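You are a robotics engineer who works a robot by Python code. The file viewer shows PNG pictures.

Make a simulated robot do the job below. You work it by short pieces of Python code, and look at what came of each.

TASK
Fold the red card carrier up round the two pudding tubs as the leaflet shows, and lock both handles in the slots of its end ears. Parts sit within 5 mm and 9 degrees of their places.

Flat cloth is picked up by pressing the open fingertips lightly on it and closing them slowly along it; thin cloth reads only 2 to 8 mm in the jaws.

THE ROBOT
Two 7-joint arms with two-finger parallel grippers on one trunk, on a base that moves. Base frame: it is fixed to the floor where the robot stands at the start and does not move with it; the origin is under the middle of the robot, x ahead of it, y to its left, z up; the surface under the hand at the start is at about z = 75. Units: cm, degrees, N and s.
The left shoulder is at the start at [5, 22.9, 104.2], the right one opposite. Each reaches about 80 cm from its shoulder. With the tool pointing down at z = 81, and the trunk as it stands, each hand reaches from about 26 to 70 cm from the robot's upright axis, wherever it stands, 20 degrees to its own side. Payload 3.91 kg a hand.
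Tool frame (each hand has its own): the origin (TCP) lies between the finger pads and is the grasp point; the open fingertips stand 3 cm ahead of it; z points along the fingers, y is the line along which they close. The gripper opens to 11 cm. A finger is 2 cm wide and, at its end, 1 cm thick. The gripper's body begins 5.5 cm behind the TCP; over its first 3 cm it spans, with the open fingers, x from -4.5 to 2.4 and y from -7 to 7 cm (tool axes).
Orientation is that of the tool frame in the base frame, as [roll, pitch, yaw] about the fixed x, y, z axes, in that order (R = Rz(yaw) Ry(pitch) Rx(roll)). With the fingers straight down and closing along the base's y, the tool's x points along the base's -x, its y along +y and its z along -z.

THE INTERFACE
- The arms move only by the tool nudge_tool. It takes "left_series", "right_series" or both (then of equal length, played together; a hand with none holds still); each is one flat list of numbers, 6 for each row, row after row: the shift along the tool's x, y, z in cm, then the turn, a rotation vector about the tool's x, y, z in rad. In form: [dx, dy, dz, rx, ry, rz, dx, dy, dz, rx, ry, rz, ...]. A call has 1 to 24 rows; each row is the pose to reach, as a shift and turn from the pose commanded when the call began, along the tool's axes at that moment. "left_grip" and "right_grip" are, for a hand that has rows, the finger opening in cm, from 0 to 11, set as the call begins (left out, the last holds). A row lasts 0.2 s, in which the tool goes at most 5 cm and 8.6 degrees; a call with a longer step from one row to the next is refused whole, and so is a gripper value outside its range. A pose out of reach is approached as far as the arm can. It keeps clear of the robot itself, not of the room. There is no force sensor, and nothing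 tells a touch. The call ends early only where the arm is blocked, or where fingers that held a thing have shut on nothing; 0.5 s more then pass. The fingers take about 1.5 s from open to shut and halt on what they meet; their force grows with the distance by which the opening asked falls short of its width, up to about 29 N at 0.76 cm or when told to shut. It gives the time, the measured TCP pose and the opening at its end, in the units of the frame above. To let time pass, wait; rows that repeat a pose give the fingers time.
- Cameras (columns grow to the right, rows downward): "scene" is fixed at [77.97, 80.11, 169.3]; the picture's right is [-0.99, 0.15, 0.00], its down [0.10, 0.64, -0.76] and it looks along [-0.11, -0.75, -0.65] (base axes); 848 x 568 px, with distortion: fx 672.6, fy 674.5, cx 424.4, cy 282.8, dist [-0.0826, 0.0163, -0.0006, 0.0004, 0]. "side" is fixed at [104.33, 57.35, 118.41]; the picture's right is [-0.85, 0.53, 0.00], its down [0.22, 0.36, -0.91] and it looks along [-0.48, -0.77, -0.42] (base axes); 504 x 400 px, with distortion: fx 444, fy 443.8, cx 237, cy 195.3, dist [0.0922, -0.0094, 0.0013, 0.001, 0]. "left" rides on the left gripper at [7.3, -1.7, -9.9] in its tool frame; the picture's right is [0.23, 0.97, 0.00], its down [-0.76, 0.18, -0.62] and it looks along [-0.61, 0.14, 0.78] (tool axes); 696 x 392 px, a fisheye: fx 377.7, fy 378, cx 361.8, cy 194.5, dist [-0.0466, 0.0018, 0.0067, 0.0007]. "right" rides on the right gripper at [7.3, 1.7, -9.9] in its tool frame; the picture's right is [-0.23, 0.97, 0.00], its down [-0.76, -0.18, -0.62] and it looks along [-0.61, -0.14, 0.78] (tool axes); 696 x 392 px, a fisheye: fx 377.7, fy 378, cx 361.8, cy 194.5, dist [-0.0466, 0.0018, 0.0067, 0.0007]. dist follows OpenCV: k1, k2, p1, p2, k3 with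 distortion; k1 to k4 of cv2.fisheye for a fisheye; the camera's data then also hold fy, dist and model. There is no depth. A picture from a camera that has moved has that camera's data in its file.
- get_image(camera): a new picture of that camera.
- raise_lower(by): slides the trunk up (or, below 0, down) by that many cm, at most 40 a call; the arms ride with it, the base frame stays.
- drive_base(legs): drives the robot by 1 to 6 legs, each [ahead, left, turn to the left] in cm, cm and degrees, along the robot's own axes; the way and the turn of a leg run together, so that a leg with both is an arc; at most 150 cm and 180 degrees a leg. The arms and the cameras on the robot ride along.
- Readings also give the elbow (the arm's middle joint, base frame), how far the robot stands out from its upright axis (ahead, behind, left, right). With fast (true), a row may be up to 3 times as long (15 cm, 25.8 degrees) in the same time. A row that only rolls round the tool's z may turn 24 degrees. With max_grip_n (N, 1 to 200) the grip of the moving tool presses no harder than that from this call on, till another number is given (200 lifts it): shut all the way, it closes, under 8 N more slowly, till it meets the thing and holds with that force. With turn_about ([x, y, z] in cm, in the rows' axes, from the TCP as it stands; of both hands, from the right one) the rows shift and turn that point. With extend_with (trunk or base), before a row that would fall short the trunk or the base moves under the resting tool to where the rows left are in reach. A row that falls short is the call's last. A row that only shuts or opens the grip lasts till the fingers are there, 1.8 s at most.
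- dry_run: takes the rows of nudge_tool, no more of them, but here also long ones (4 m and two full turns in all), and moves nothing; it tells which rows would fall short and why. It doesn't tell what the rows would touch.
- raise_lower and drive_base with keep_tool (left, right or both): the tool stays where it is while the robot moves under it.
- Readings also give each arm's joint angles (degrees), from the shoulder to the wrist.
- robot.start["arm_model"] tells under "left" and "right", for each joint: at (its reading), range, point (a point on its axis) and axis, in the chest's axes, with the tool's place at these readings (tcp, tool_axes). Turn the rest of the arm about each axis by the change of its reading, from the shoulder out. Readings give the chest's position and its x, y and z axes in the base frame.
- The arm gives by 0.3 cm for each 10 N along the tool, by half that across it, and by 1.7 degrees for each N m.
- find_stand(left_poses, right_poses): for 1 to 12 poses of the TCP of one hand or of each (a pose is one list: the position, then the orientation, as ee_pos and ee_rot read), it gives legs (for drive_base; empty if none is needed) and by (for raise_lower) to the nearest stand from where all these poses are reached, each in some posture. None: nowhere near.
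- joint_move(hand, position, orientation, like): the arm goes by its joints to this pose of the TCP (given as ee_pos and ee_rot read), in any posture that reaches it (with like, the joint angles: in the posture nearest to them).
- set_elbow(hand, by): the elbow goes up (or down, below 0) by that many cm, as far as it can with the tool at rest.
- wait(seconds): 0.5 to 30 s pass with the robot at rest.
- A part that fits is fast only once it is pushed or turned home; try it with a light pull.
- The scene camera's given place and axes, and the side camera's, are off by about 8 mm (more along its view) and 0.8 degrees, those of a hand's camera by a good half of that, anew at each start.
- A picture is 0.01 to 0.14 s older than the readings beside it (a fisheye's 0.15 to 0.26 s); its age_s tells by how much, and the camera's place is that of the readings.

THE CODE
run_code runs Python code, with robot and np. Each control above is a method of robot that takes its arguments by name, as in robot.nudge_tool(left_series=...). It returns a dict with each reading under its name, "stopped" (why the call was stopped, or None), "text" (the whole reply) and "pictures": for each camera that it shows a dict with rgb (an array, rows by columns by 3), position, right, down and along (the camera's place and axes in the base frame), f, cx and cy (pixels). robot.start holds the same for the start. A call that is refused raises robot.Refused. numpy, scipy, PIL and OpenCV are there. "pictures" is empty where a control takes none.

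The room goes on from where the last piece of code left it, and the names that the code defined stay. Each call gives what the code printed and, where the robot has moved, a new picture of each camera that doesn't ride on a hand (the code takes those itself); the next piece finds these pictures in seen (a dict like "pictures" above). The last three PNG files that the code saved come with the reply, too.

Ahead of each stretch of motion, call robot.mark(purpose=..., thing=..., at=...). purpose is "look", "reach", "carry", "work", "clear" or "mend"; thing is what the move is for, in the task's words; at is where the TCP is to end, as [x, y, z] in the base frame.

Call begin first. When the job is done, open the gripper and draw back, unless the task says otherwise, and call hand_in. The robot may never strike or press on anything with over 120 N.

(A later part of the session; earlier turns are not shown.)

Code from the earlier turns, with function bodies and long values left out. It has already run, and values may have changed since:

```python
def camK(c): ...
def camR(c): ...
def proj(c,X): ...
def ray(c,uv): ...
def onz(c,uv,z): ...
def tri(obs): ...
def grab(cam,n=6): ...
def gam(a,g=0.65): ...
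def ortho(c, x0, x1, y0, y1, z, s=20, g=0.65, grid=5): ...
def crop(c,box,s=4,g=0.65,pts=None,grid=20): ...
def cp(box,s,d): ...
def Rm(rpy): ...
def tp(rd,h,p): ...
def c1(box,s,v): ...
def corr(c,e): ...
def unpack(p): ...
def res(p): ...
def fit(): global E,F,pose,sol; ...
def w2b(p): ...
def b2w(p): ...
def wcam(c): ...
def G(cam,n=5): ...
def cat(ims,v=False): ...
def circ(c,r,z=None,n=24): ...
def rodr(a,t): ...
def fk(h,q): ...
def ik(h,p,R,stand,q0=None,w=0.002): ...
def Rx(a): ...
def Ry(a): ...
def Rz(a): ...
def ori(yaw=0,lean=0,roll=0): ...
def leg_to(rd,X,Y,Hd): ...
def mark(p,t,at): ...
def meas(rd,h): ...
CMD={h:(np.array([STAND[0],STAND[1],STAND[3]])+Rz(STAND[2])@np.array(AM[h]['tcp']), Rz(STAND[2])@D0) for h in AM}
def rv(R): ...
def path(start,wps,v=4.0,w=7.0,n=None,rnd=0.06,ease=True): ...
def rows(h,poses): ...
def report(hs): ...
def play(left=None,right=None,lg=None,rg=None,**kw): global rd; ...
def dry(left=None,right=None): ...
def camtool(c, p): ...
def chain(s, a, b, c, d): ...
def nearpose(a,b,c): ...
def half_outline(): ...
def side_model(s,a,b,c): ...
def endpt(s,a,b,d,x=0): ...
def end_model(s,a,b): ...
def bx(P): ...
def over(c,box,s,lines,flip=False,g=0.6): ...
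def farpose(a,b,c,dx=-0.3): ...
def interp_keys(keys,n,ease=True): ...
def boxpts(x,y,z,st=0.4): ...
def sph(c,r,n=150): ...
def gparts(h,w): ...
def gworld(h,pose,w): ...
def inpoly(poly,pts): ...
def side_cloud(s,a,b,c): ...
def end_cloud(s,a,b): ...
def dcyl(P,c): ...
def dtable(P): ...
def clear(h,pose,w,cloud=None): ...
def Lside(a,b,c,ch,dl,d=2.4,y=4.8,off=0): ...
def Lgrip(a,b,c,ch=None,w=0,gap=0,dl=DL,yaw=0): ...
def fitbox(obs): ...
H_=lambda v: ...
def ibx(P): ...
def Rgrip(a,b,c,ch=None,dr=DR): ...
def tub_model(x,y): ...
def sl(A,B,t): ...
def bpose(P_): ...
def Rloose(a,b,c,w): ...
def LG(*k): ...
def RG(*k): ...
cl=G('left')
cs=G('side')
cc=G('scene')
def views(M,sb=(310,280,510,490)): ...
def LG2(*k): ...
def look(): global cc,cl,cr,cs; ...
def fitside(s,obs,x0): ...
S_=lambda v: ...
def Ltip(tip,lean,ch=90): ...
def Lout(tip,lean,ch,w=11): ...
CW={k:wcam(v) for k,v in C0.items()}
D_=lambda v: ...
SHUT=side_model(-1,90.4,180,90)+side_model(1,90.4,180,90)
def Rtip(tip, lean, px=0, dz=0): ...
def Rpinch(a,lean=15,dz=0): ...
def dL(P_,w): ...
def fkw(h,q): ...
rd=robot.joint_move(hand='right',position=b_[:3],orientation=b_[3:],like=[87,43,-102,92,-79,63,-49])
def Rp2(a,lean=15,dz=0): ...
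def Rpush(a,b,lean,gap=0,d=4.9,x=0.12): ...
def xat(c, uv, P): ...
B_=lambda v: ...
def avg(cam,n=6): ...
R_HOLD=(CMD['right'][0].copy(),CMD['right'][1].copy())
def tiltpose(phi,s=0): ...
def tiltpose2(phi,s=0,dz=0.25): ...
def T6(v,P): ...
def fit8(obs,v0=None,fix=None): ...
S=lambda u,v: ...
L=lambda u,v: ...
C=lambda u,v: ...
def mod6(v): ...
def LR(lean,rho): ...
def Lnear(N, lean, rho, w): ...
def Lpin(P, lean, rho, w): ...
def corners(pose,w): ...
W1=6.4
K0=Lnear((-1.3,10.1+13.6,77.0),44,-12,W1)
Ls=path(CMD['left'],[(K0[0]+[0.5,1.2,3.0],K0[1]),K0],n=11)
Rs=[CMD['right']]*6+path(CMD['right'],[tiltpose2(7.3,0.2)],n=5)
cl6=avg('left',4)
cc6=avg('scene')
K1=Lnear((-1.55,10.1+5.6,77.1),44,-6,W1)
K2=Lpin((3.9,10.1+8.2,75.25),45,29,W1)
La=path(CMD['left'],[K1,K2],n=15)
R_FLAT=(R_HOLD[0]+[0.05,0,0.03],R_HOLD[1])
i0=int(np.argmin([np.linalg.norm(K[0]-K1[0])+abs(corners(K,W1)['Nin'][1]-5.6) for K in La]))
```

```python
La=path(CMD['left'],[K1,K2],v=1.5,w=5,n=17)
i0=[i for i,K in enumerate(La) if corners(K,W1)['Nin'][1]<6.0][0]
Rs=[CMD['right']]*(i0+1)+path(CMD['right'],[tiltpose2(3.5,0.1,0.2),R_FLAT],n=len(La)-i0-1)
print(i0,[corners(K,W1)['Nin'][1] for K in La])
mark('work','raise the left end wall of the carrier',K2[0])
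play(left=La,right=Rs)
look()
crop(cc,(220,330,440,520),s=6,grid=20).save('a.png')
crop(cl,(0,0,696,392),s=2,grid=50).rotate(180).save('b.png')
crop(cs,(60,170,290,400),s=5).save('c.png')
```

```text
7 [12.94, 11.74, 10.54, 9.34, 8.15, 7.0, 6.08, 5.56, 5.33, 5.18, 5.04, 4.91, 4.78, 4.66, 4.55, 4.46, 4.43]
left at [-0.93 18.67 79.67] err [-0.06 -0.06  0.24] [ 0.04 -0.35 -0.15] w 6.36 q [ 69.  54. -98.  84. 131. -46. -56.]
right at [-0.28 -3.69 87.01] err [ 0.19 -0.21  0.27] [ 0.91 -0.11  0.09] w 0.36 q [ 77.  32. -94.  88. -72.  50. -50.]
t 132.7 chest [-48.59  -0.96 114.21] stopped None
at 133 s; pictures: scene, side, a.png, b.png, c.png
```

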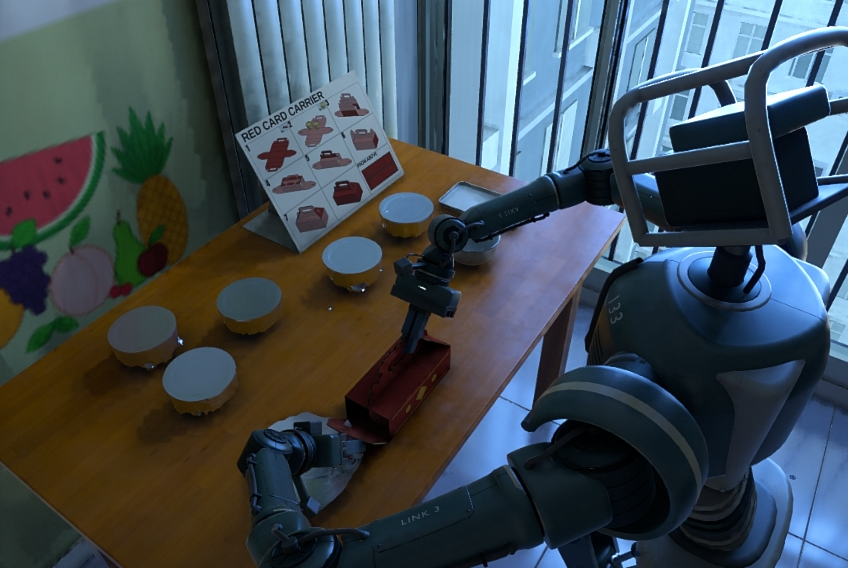

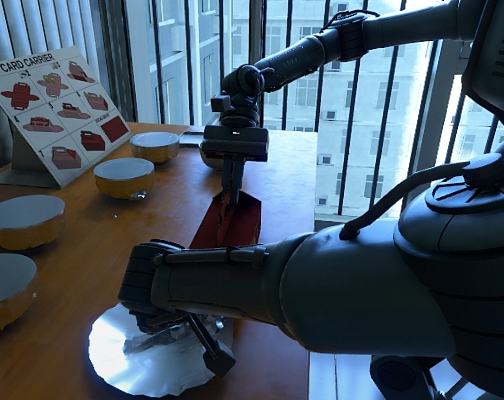

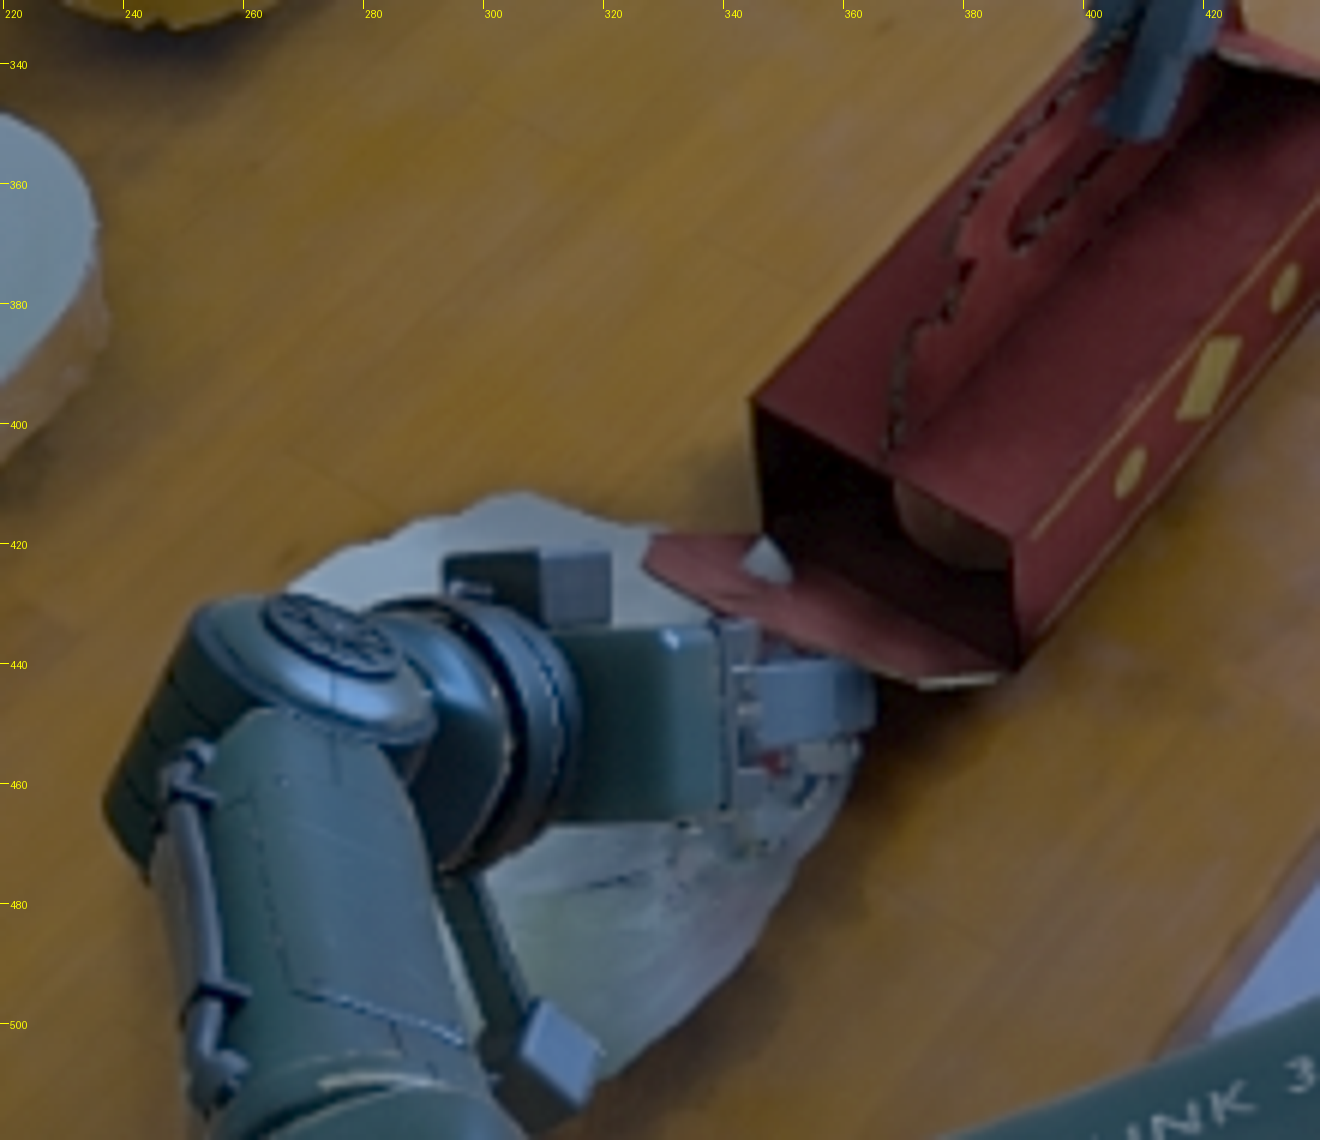

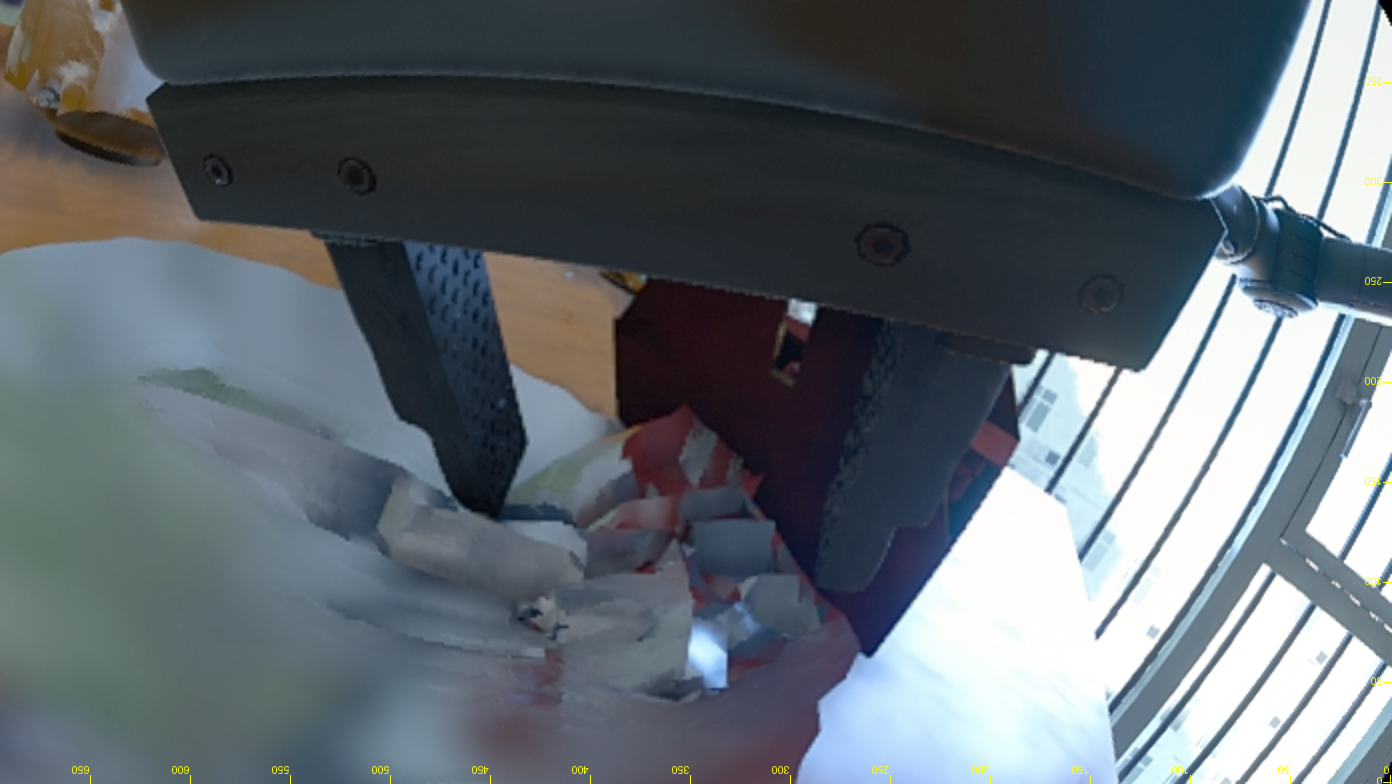

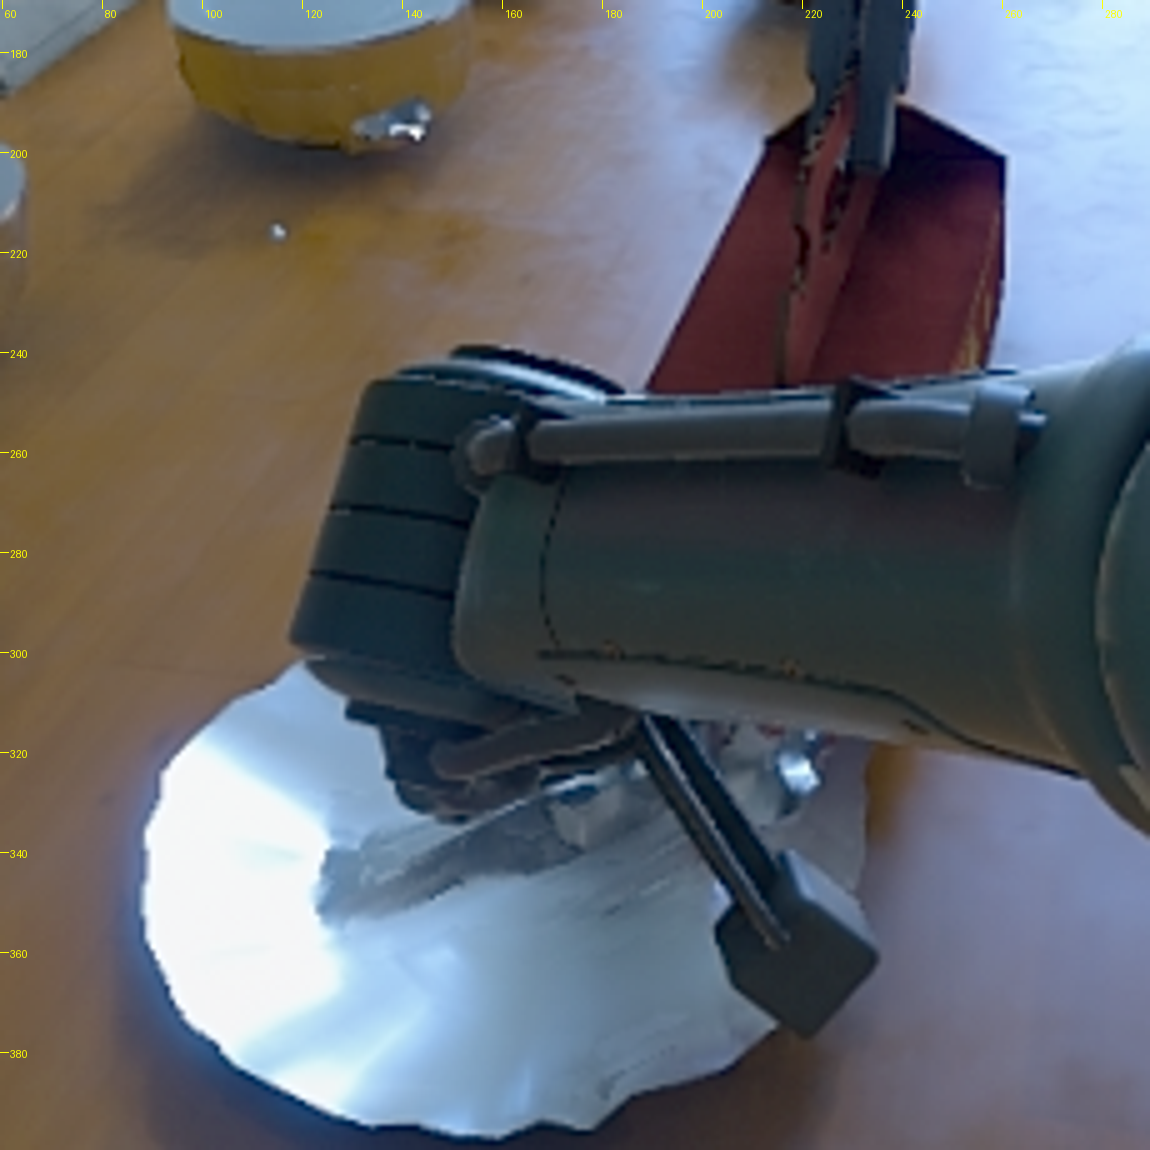

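```python
cl7=avg('left',4); cc7=avg('scene'); cs7=avg('side'); cr7=avg('right',2)
M=list(SHUT)+list(end_model(1,45,55))
cat([crop(cc7,(315,385,405,465),s=8,grid=10),over(cc7,(315,385,405,465),8,M)]).save('a.png')
cat([crop(cl7,(170,30,520,270),s=3,grid=50).rotate(180),over(cl7,(170,30,520,270),3,list(end_model(1,45,55))).rotate(180)],v=True).save('b.png')
a=ortho(CW['scene'],-10,22,4,34,75.15,s=22,grid=2); b=ortho(cc7,-10,22,4,34,76,s=22,grid=2)
cat([a,b]).save('c.png')
```

```text
at 133 s; pictures: a.png, b.png, c.png
```

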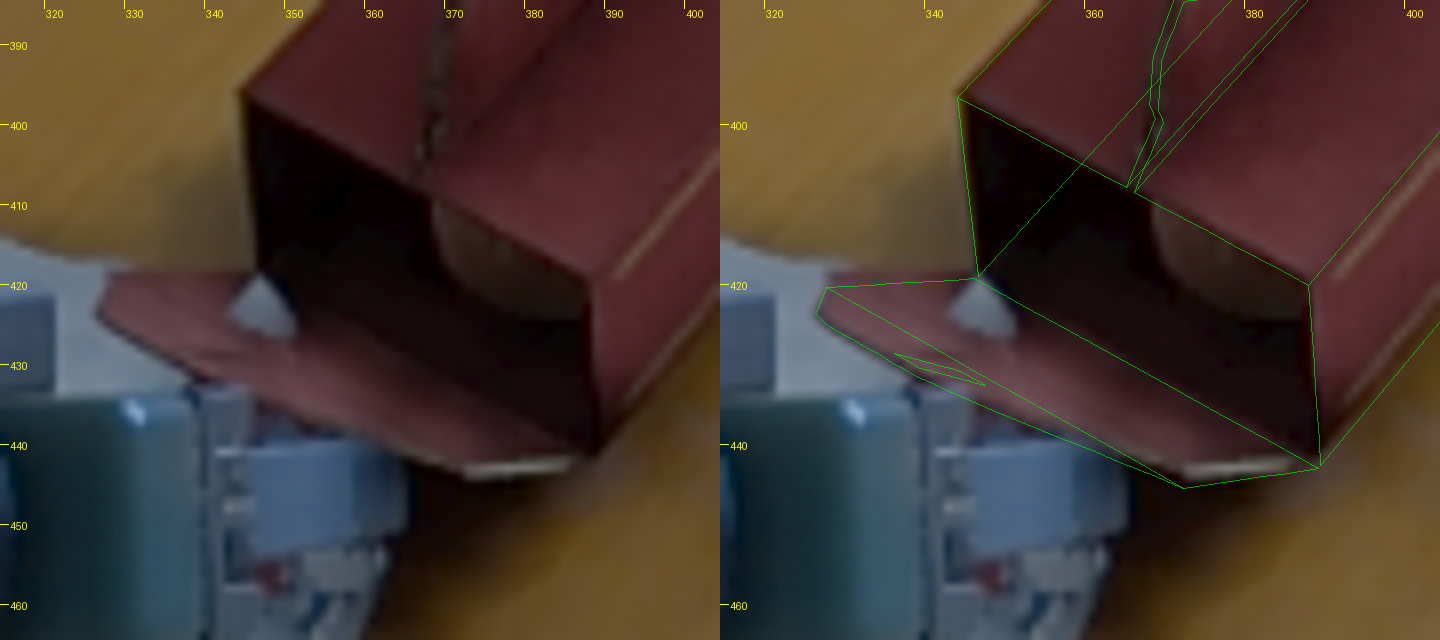

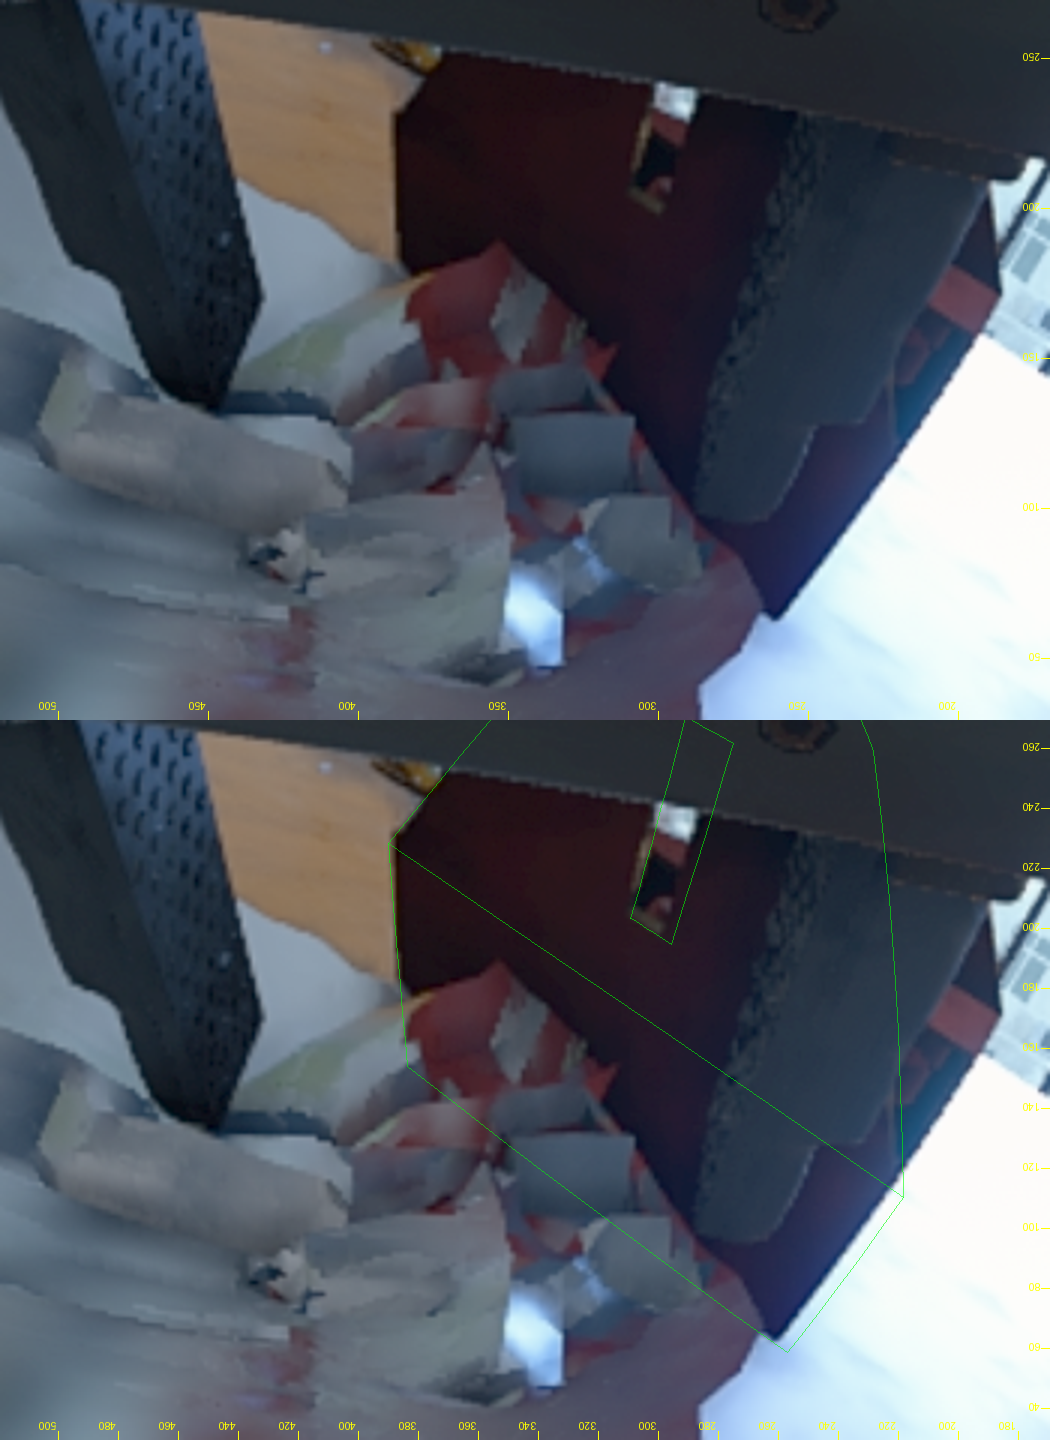

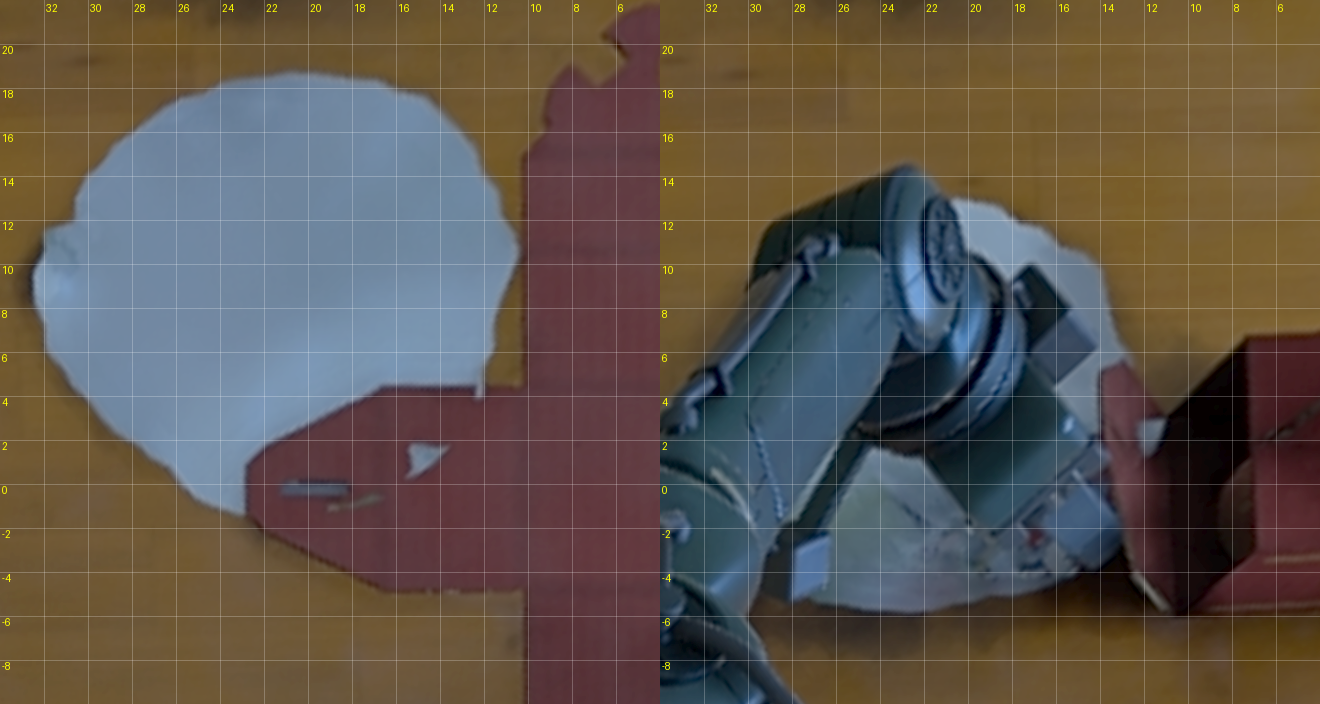

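```python
PP=(3.9,10.1+8.2,74.85)
mark('mend','peel the end wall off the snagged foil',Lpin(PP,43.5,34.5,7.6)[0])
play(left=[Lpin(PP,45,29,W1)])
print(corners(meas(rd,'left'),W1))
play(left=[Lpin(PP,45,30,7.6),Lpin(PP,44.3,32.5,7.6),Lpin(PP,43.5,34.5,7.6)],lg=7.6)
report(['right']); print(corners(meas(rd,'left'),7.6))
look()
crop(cc,(220,330,440,520),s=6,grid=20).save('a.png')
crop(cl,(0,0,696,392),s=2,grid=50).rotate(180).save('b.png')
```

```text
left at [-0.77 18.69 79.06] err [ 0.1  -0.04  0.03] [-0.04 -0.41 -0.25] w 6.36 q [ 68.  53. -98.  83. 131. -46. -57.]
t 133.2 chest [-48.6   -0.94 114.21] stopped None
{'Nin': [-1.52, 4.4, 3.64], 'Nout': [-2.4, 4.06, 3.98], 'Nlow': [-3.35, 5.3, 2.73], 'Fup': [4.1, 6.56, 1.49], 'Fin': [3.15, 7.8, 0.24], 'P': [4.03, 8.14, -0.1], 'cam': [-4.19, 19.18, 7.08]}
left at [-1.14 18.14 79.61] err [-0.1  -0.01  0.15] [-0.2  -0.28 -0.7 ] w 7.59 q [  72.   53. -102.   85.  131.  -44.  -49.]
t 134.2 chest [-48.57  -0.89 114.01] stopped None
right at [-0.41 -3.61 86.93] err [ 0.06 -0.13  0.19] [ 0.6  -0.05  0.35] w 0.36 q [ 77.  32. -94.  88. -72.  50. -49.]
t 134.2 chest [-48.57  -0.89 114.01] stopped None
{'Nin': [-2.2, 3.5, 4.49], 'Nout': [-3.03, 3.1, 4.87], 'Nlow': [-4.15, 4.3, 3.73], 'Fup': [4.11, 6.53, 1.54], 'Fin': [3.0, 7.74, 0.4], 'P': [3.83, 8.14, 0.01], 'cam': [-5.01, 18.25, 8.25]}
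at 134 s; pictures: scene, side, a.png, b.png
```

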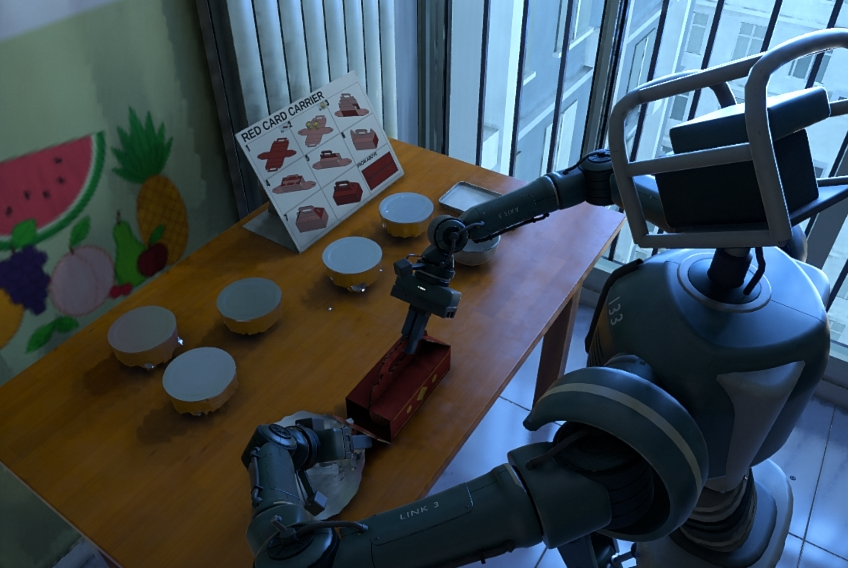

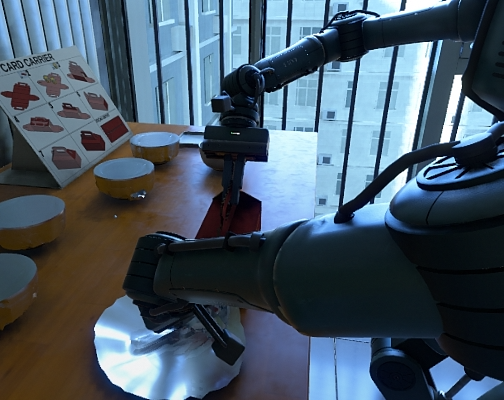

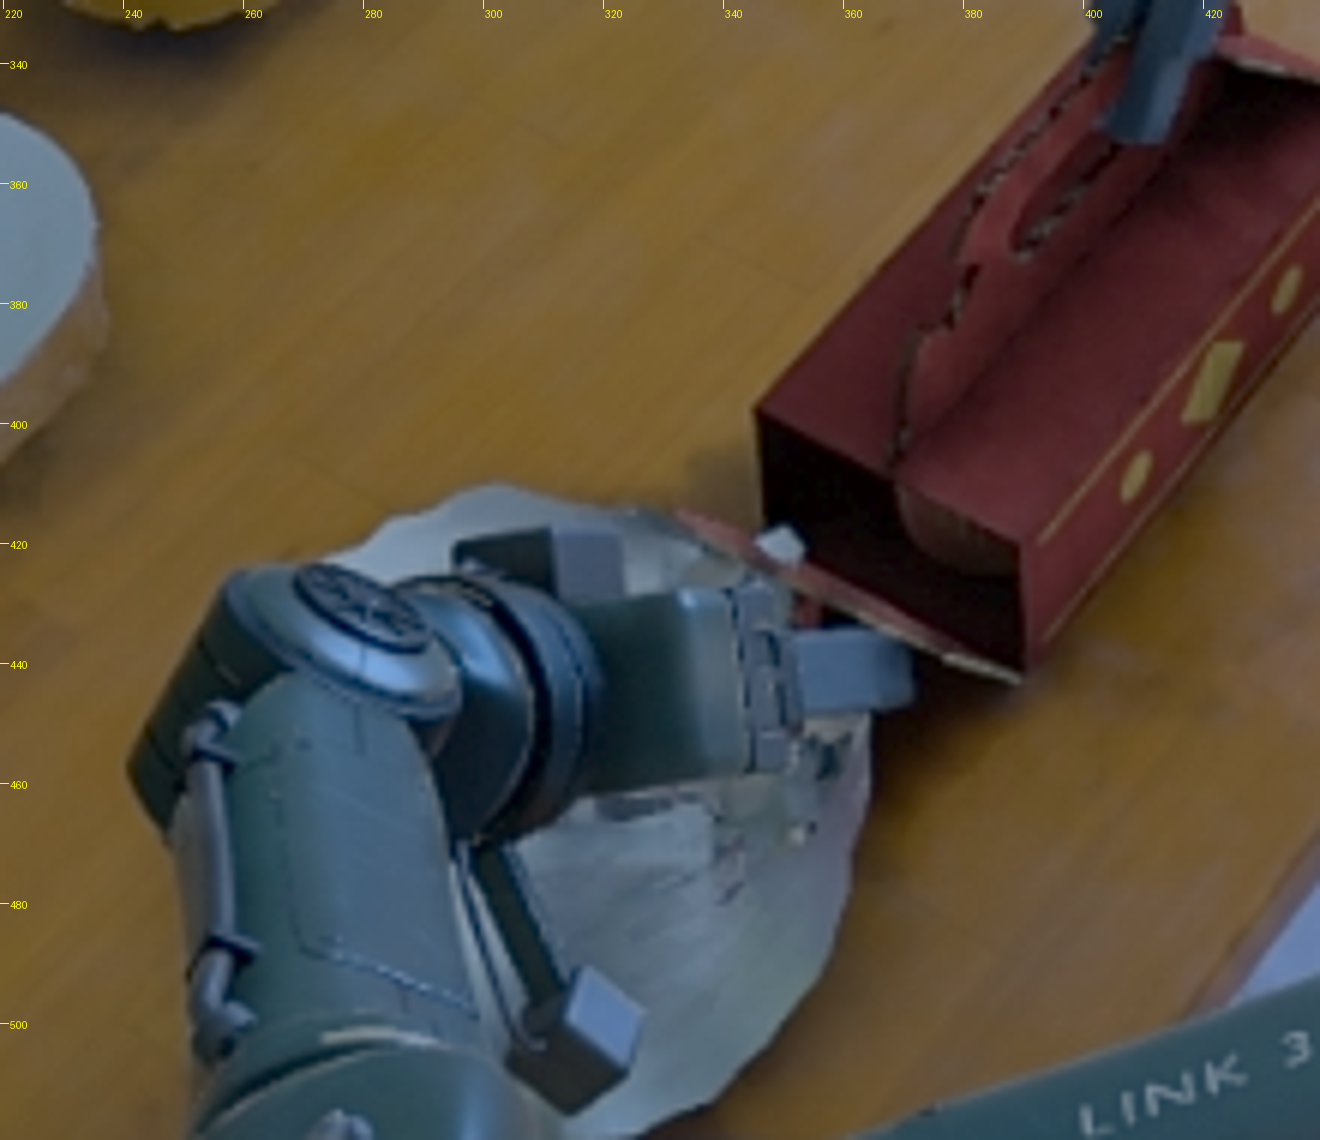

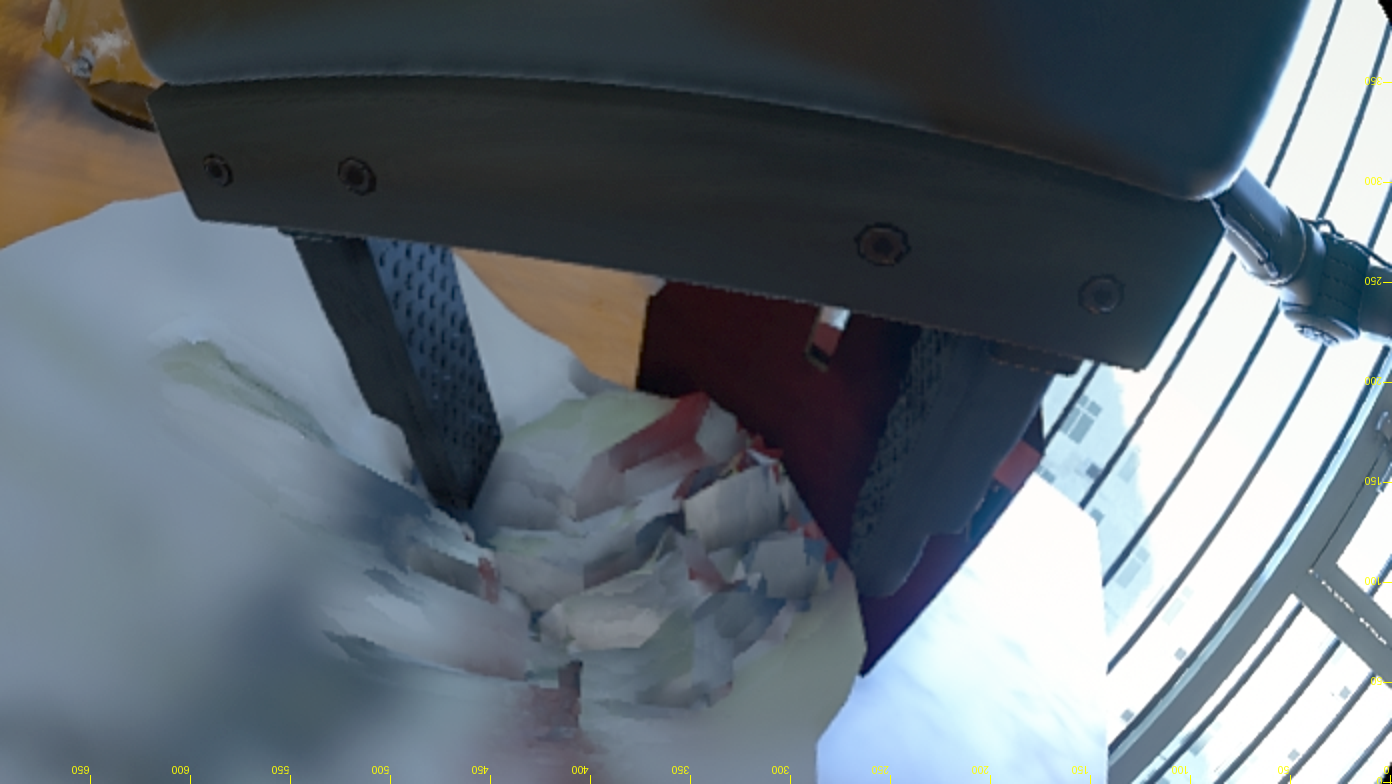

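```python
cl8,cc8,cs8=cl,cc,cs
PP=(3.9,10.1+8.2,74.45)
play(left=[Lpin(PP,43.5,34.5,7.6)])
print(corners(meas(rd,'left'),7.6))
play(left=[Lpin(PP,43.5,35.5,8.8),Lpin(PP,42.8,38,8.8),Lpin(PP,42,40,8.8)],lg=8.8)
report(['right']); print(corners(meas(rd,'left'),8.8))
look()
crop(cc,(220,330,440,530),s=6,grid=20).save('a.png')
crop(cl,(0,0,696,392),s=2,grid=50).rotate(180).save('b.png')
```

```text
left at [-1.18 18.17 79.57] err [-0.14  0.02  0.51] [-0.41 -0.49 -0.6 ] w 7.49 q [  72.   53. -102.   85.  131.  -44.  -50.]
t 134.7 chest [-48.62  -0.89 114.02] stopped None
{'Nin': [-2.24, 3.52, 4.45], 'Nout': [-3.07, 3.12, 4.84], 'Nlow': [-4.18, 4.32, 3.69], 'Fup': [4.08, 6.56, 1.52], 'Fin': [2.97, 7.76, 0.37], 'P': [3.81, 8.16, -0.02], 'cam': [-5.08, 18.29, 8.15]}
left at [-1.14 17.45 79.94] err [-0.02 -0.06  0.43] [-0.7  -1.19 -1.91] w 8.54 q [  74.   52. -104.   86.  130.  -43.  -42.]
t 135.8 chest [-48.59  -0.89 114.01] stopped None
right at [-0.38 -3.46 86.9 ] err [0.09 0.02 0.16] [ 0.5  -0.05  0.65] w 0.36 q [ 77.  32. -94.  88. -72.  50. -50.]
t 135.8 chest [-48.59  -0.89 114.01] stopped None
{'Nin': [-2.51, 2.42, 5.12], 'Nout': [-3.3, 1.97, 5.54], 'Nlow': [-4.52, 3.14, 4.48], 'Fup': [4.45, 6.34, 1.42], 'Fin': [3.22, 7.51, 0.35], 'P': [4.01, 7.95, -0.07], 'cam': [-5.36, 17.22, 9.03]}
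at 137 s; pictures: scene, side, a.png, b.png
```

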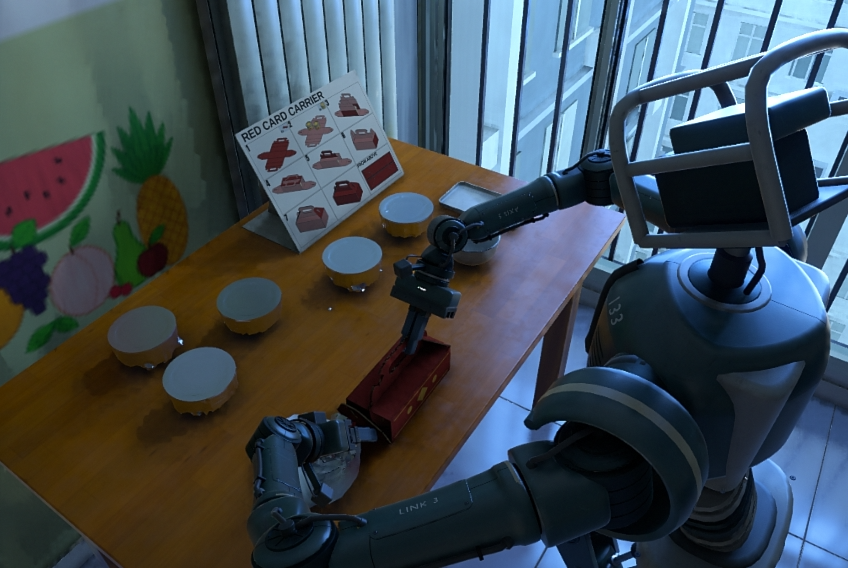

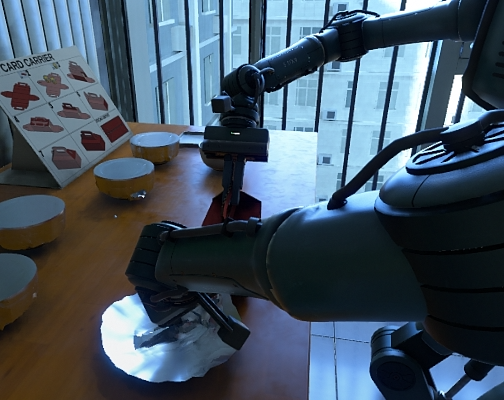

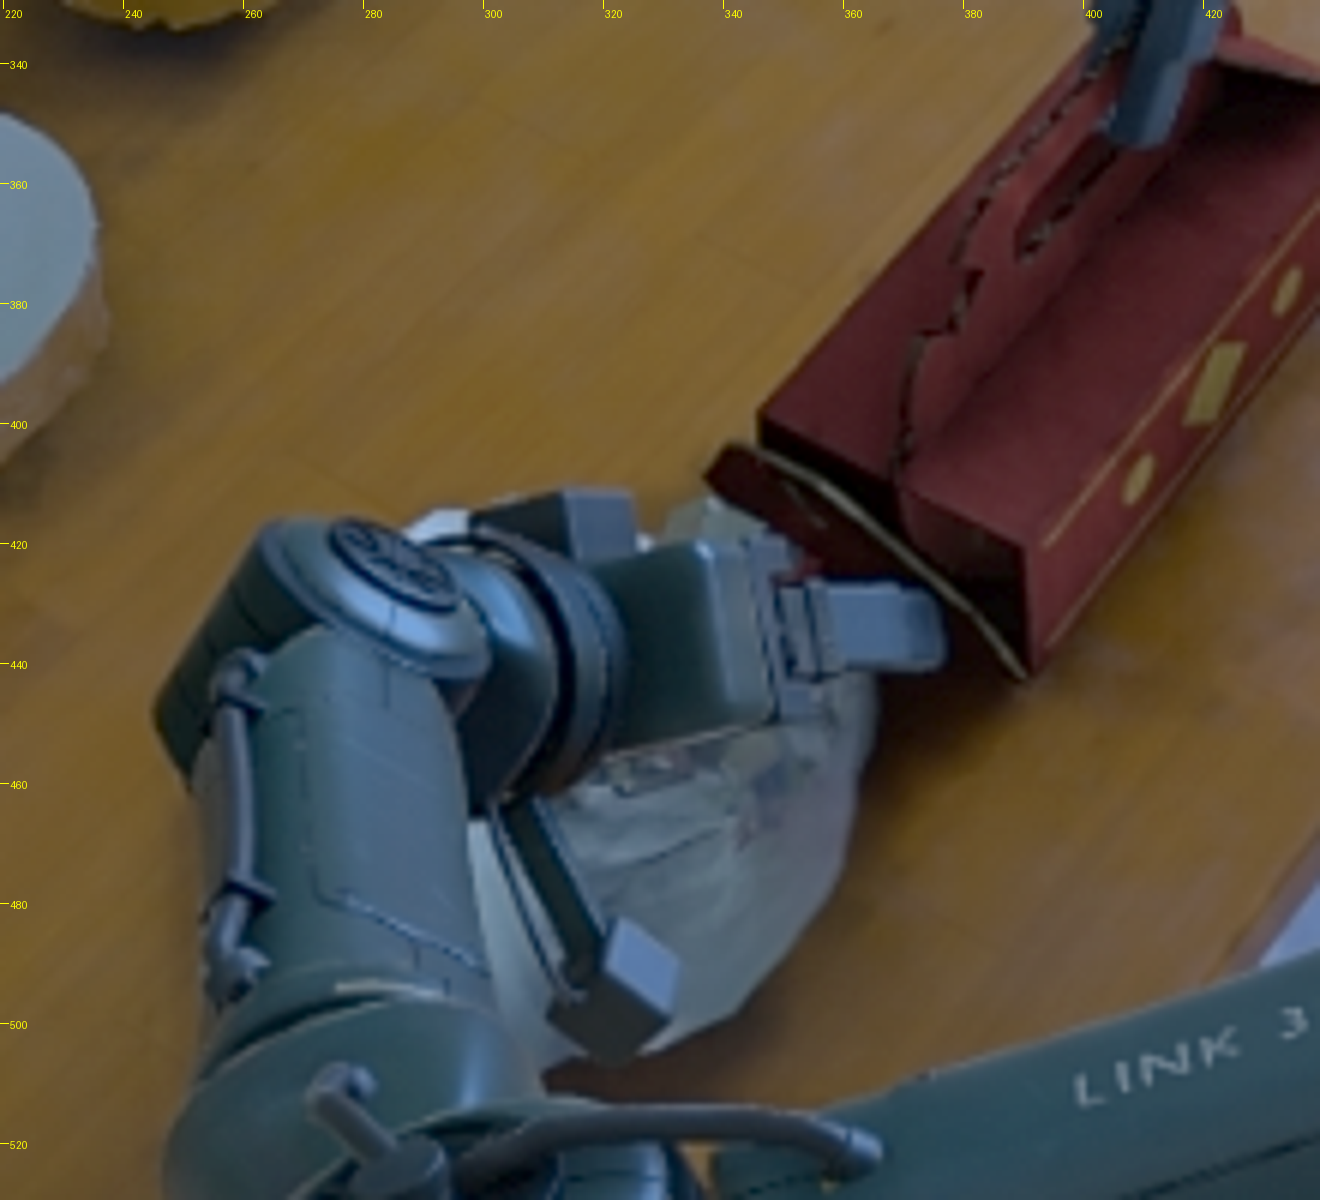

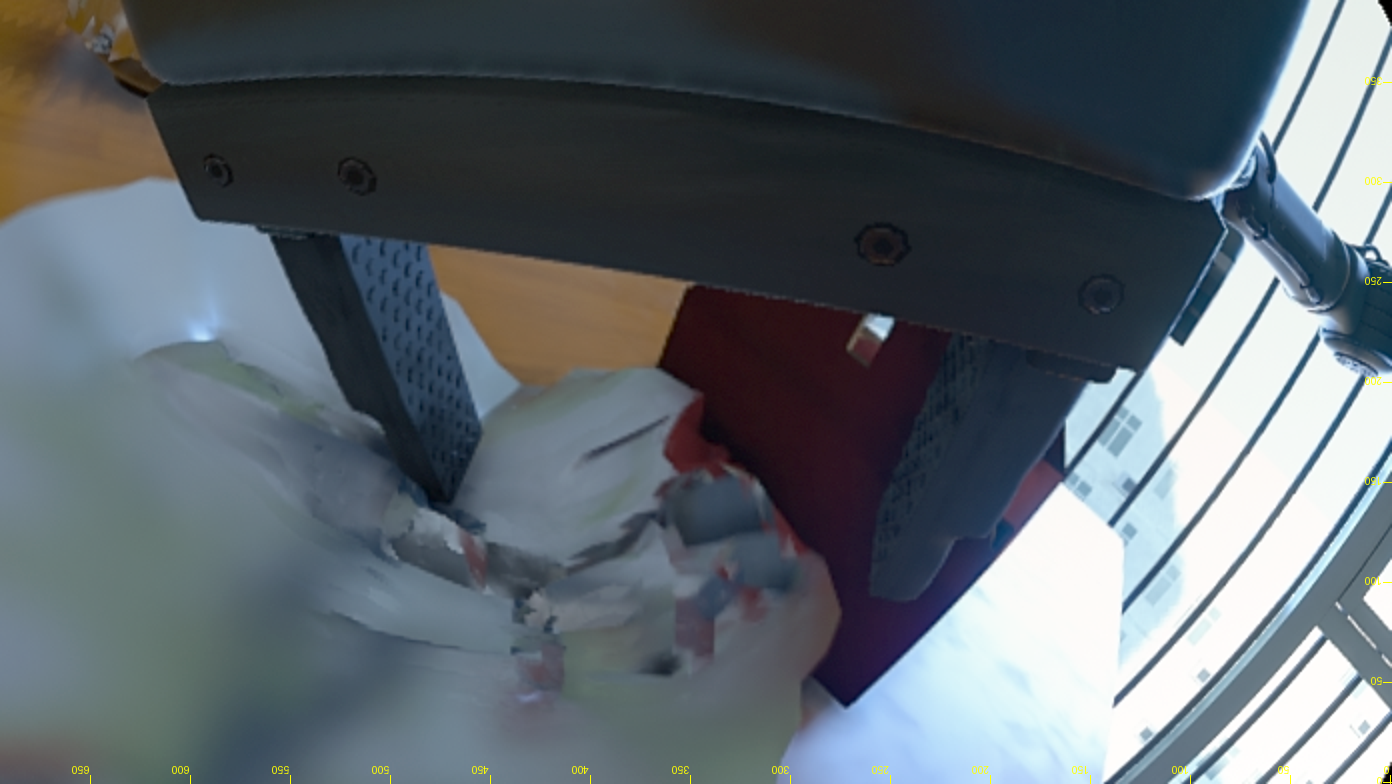

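```python
cl9=avg('left',4); cc9=avg('scene'); cs9=avg('side'); cr9=avg('right',2)
cat([crop(cl8,(250,90,450,240),s=5,grid=200,g=.5).rotate(180),crop(cl9,(250,90,450,240),s=5,grid=200,g=.5).rotate(180)],v=True).save('a.png')
cat([crop(cc9,(300,380,400,480),s=8,grid=20),crop(cs9,(90,260,260,400),s=5)]).save('b.png')
crop(cr9,(0,0,696,392),s=2,grid=50).save('c.png')
```

```text
at 137 s; pictures: a.png, b.png, c.png
```

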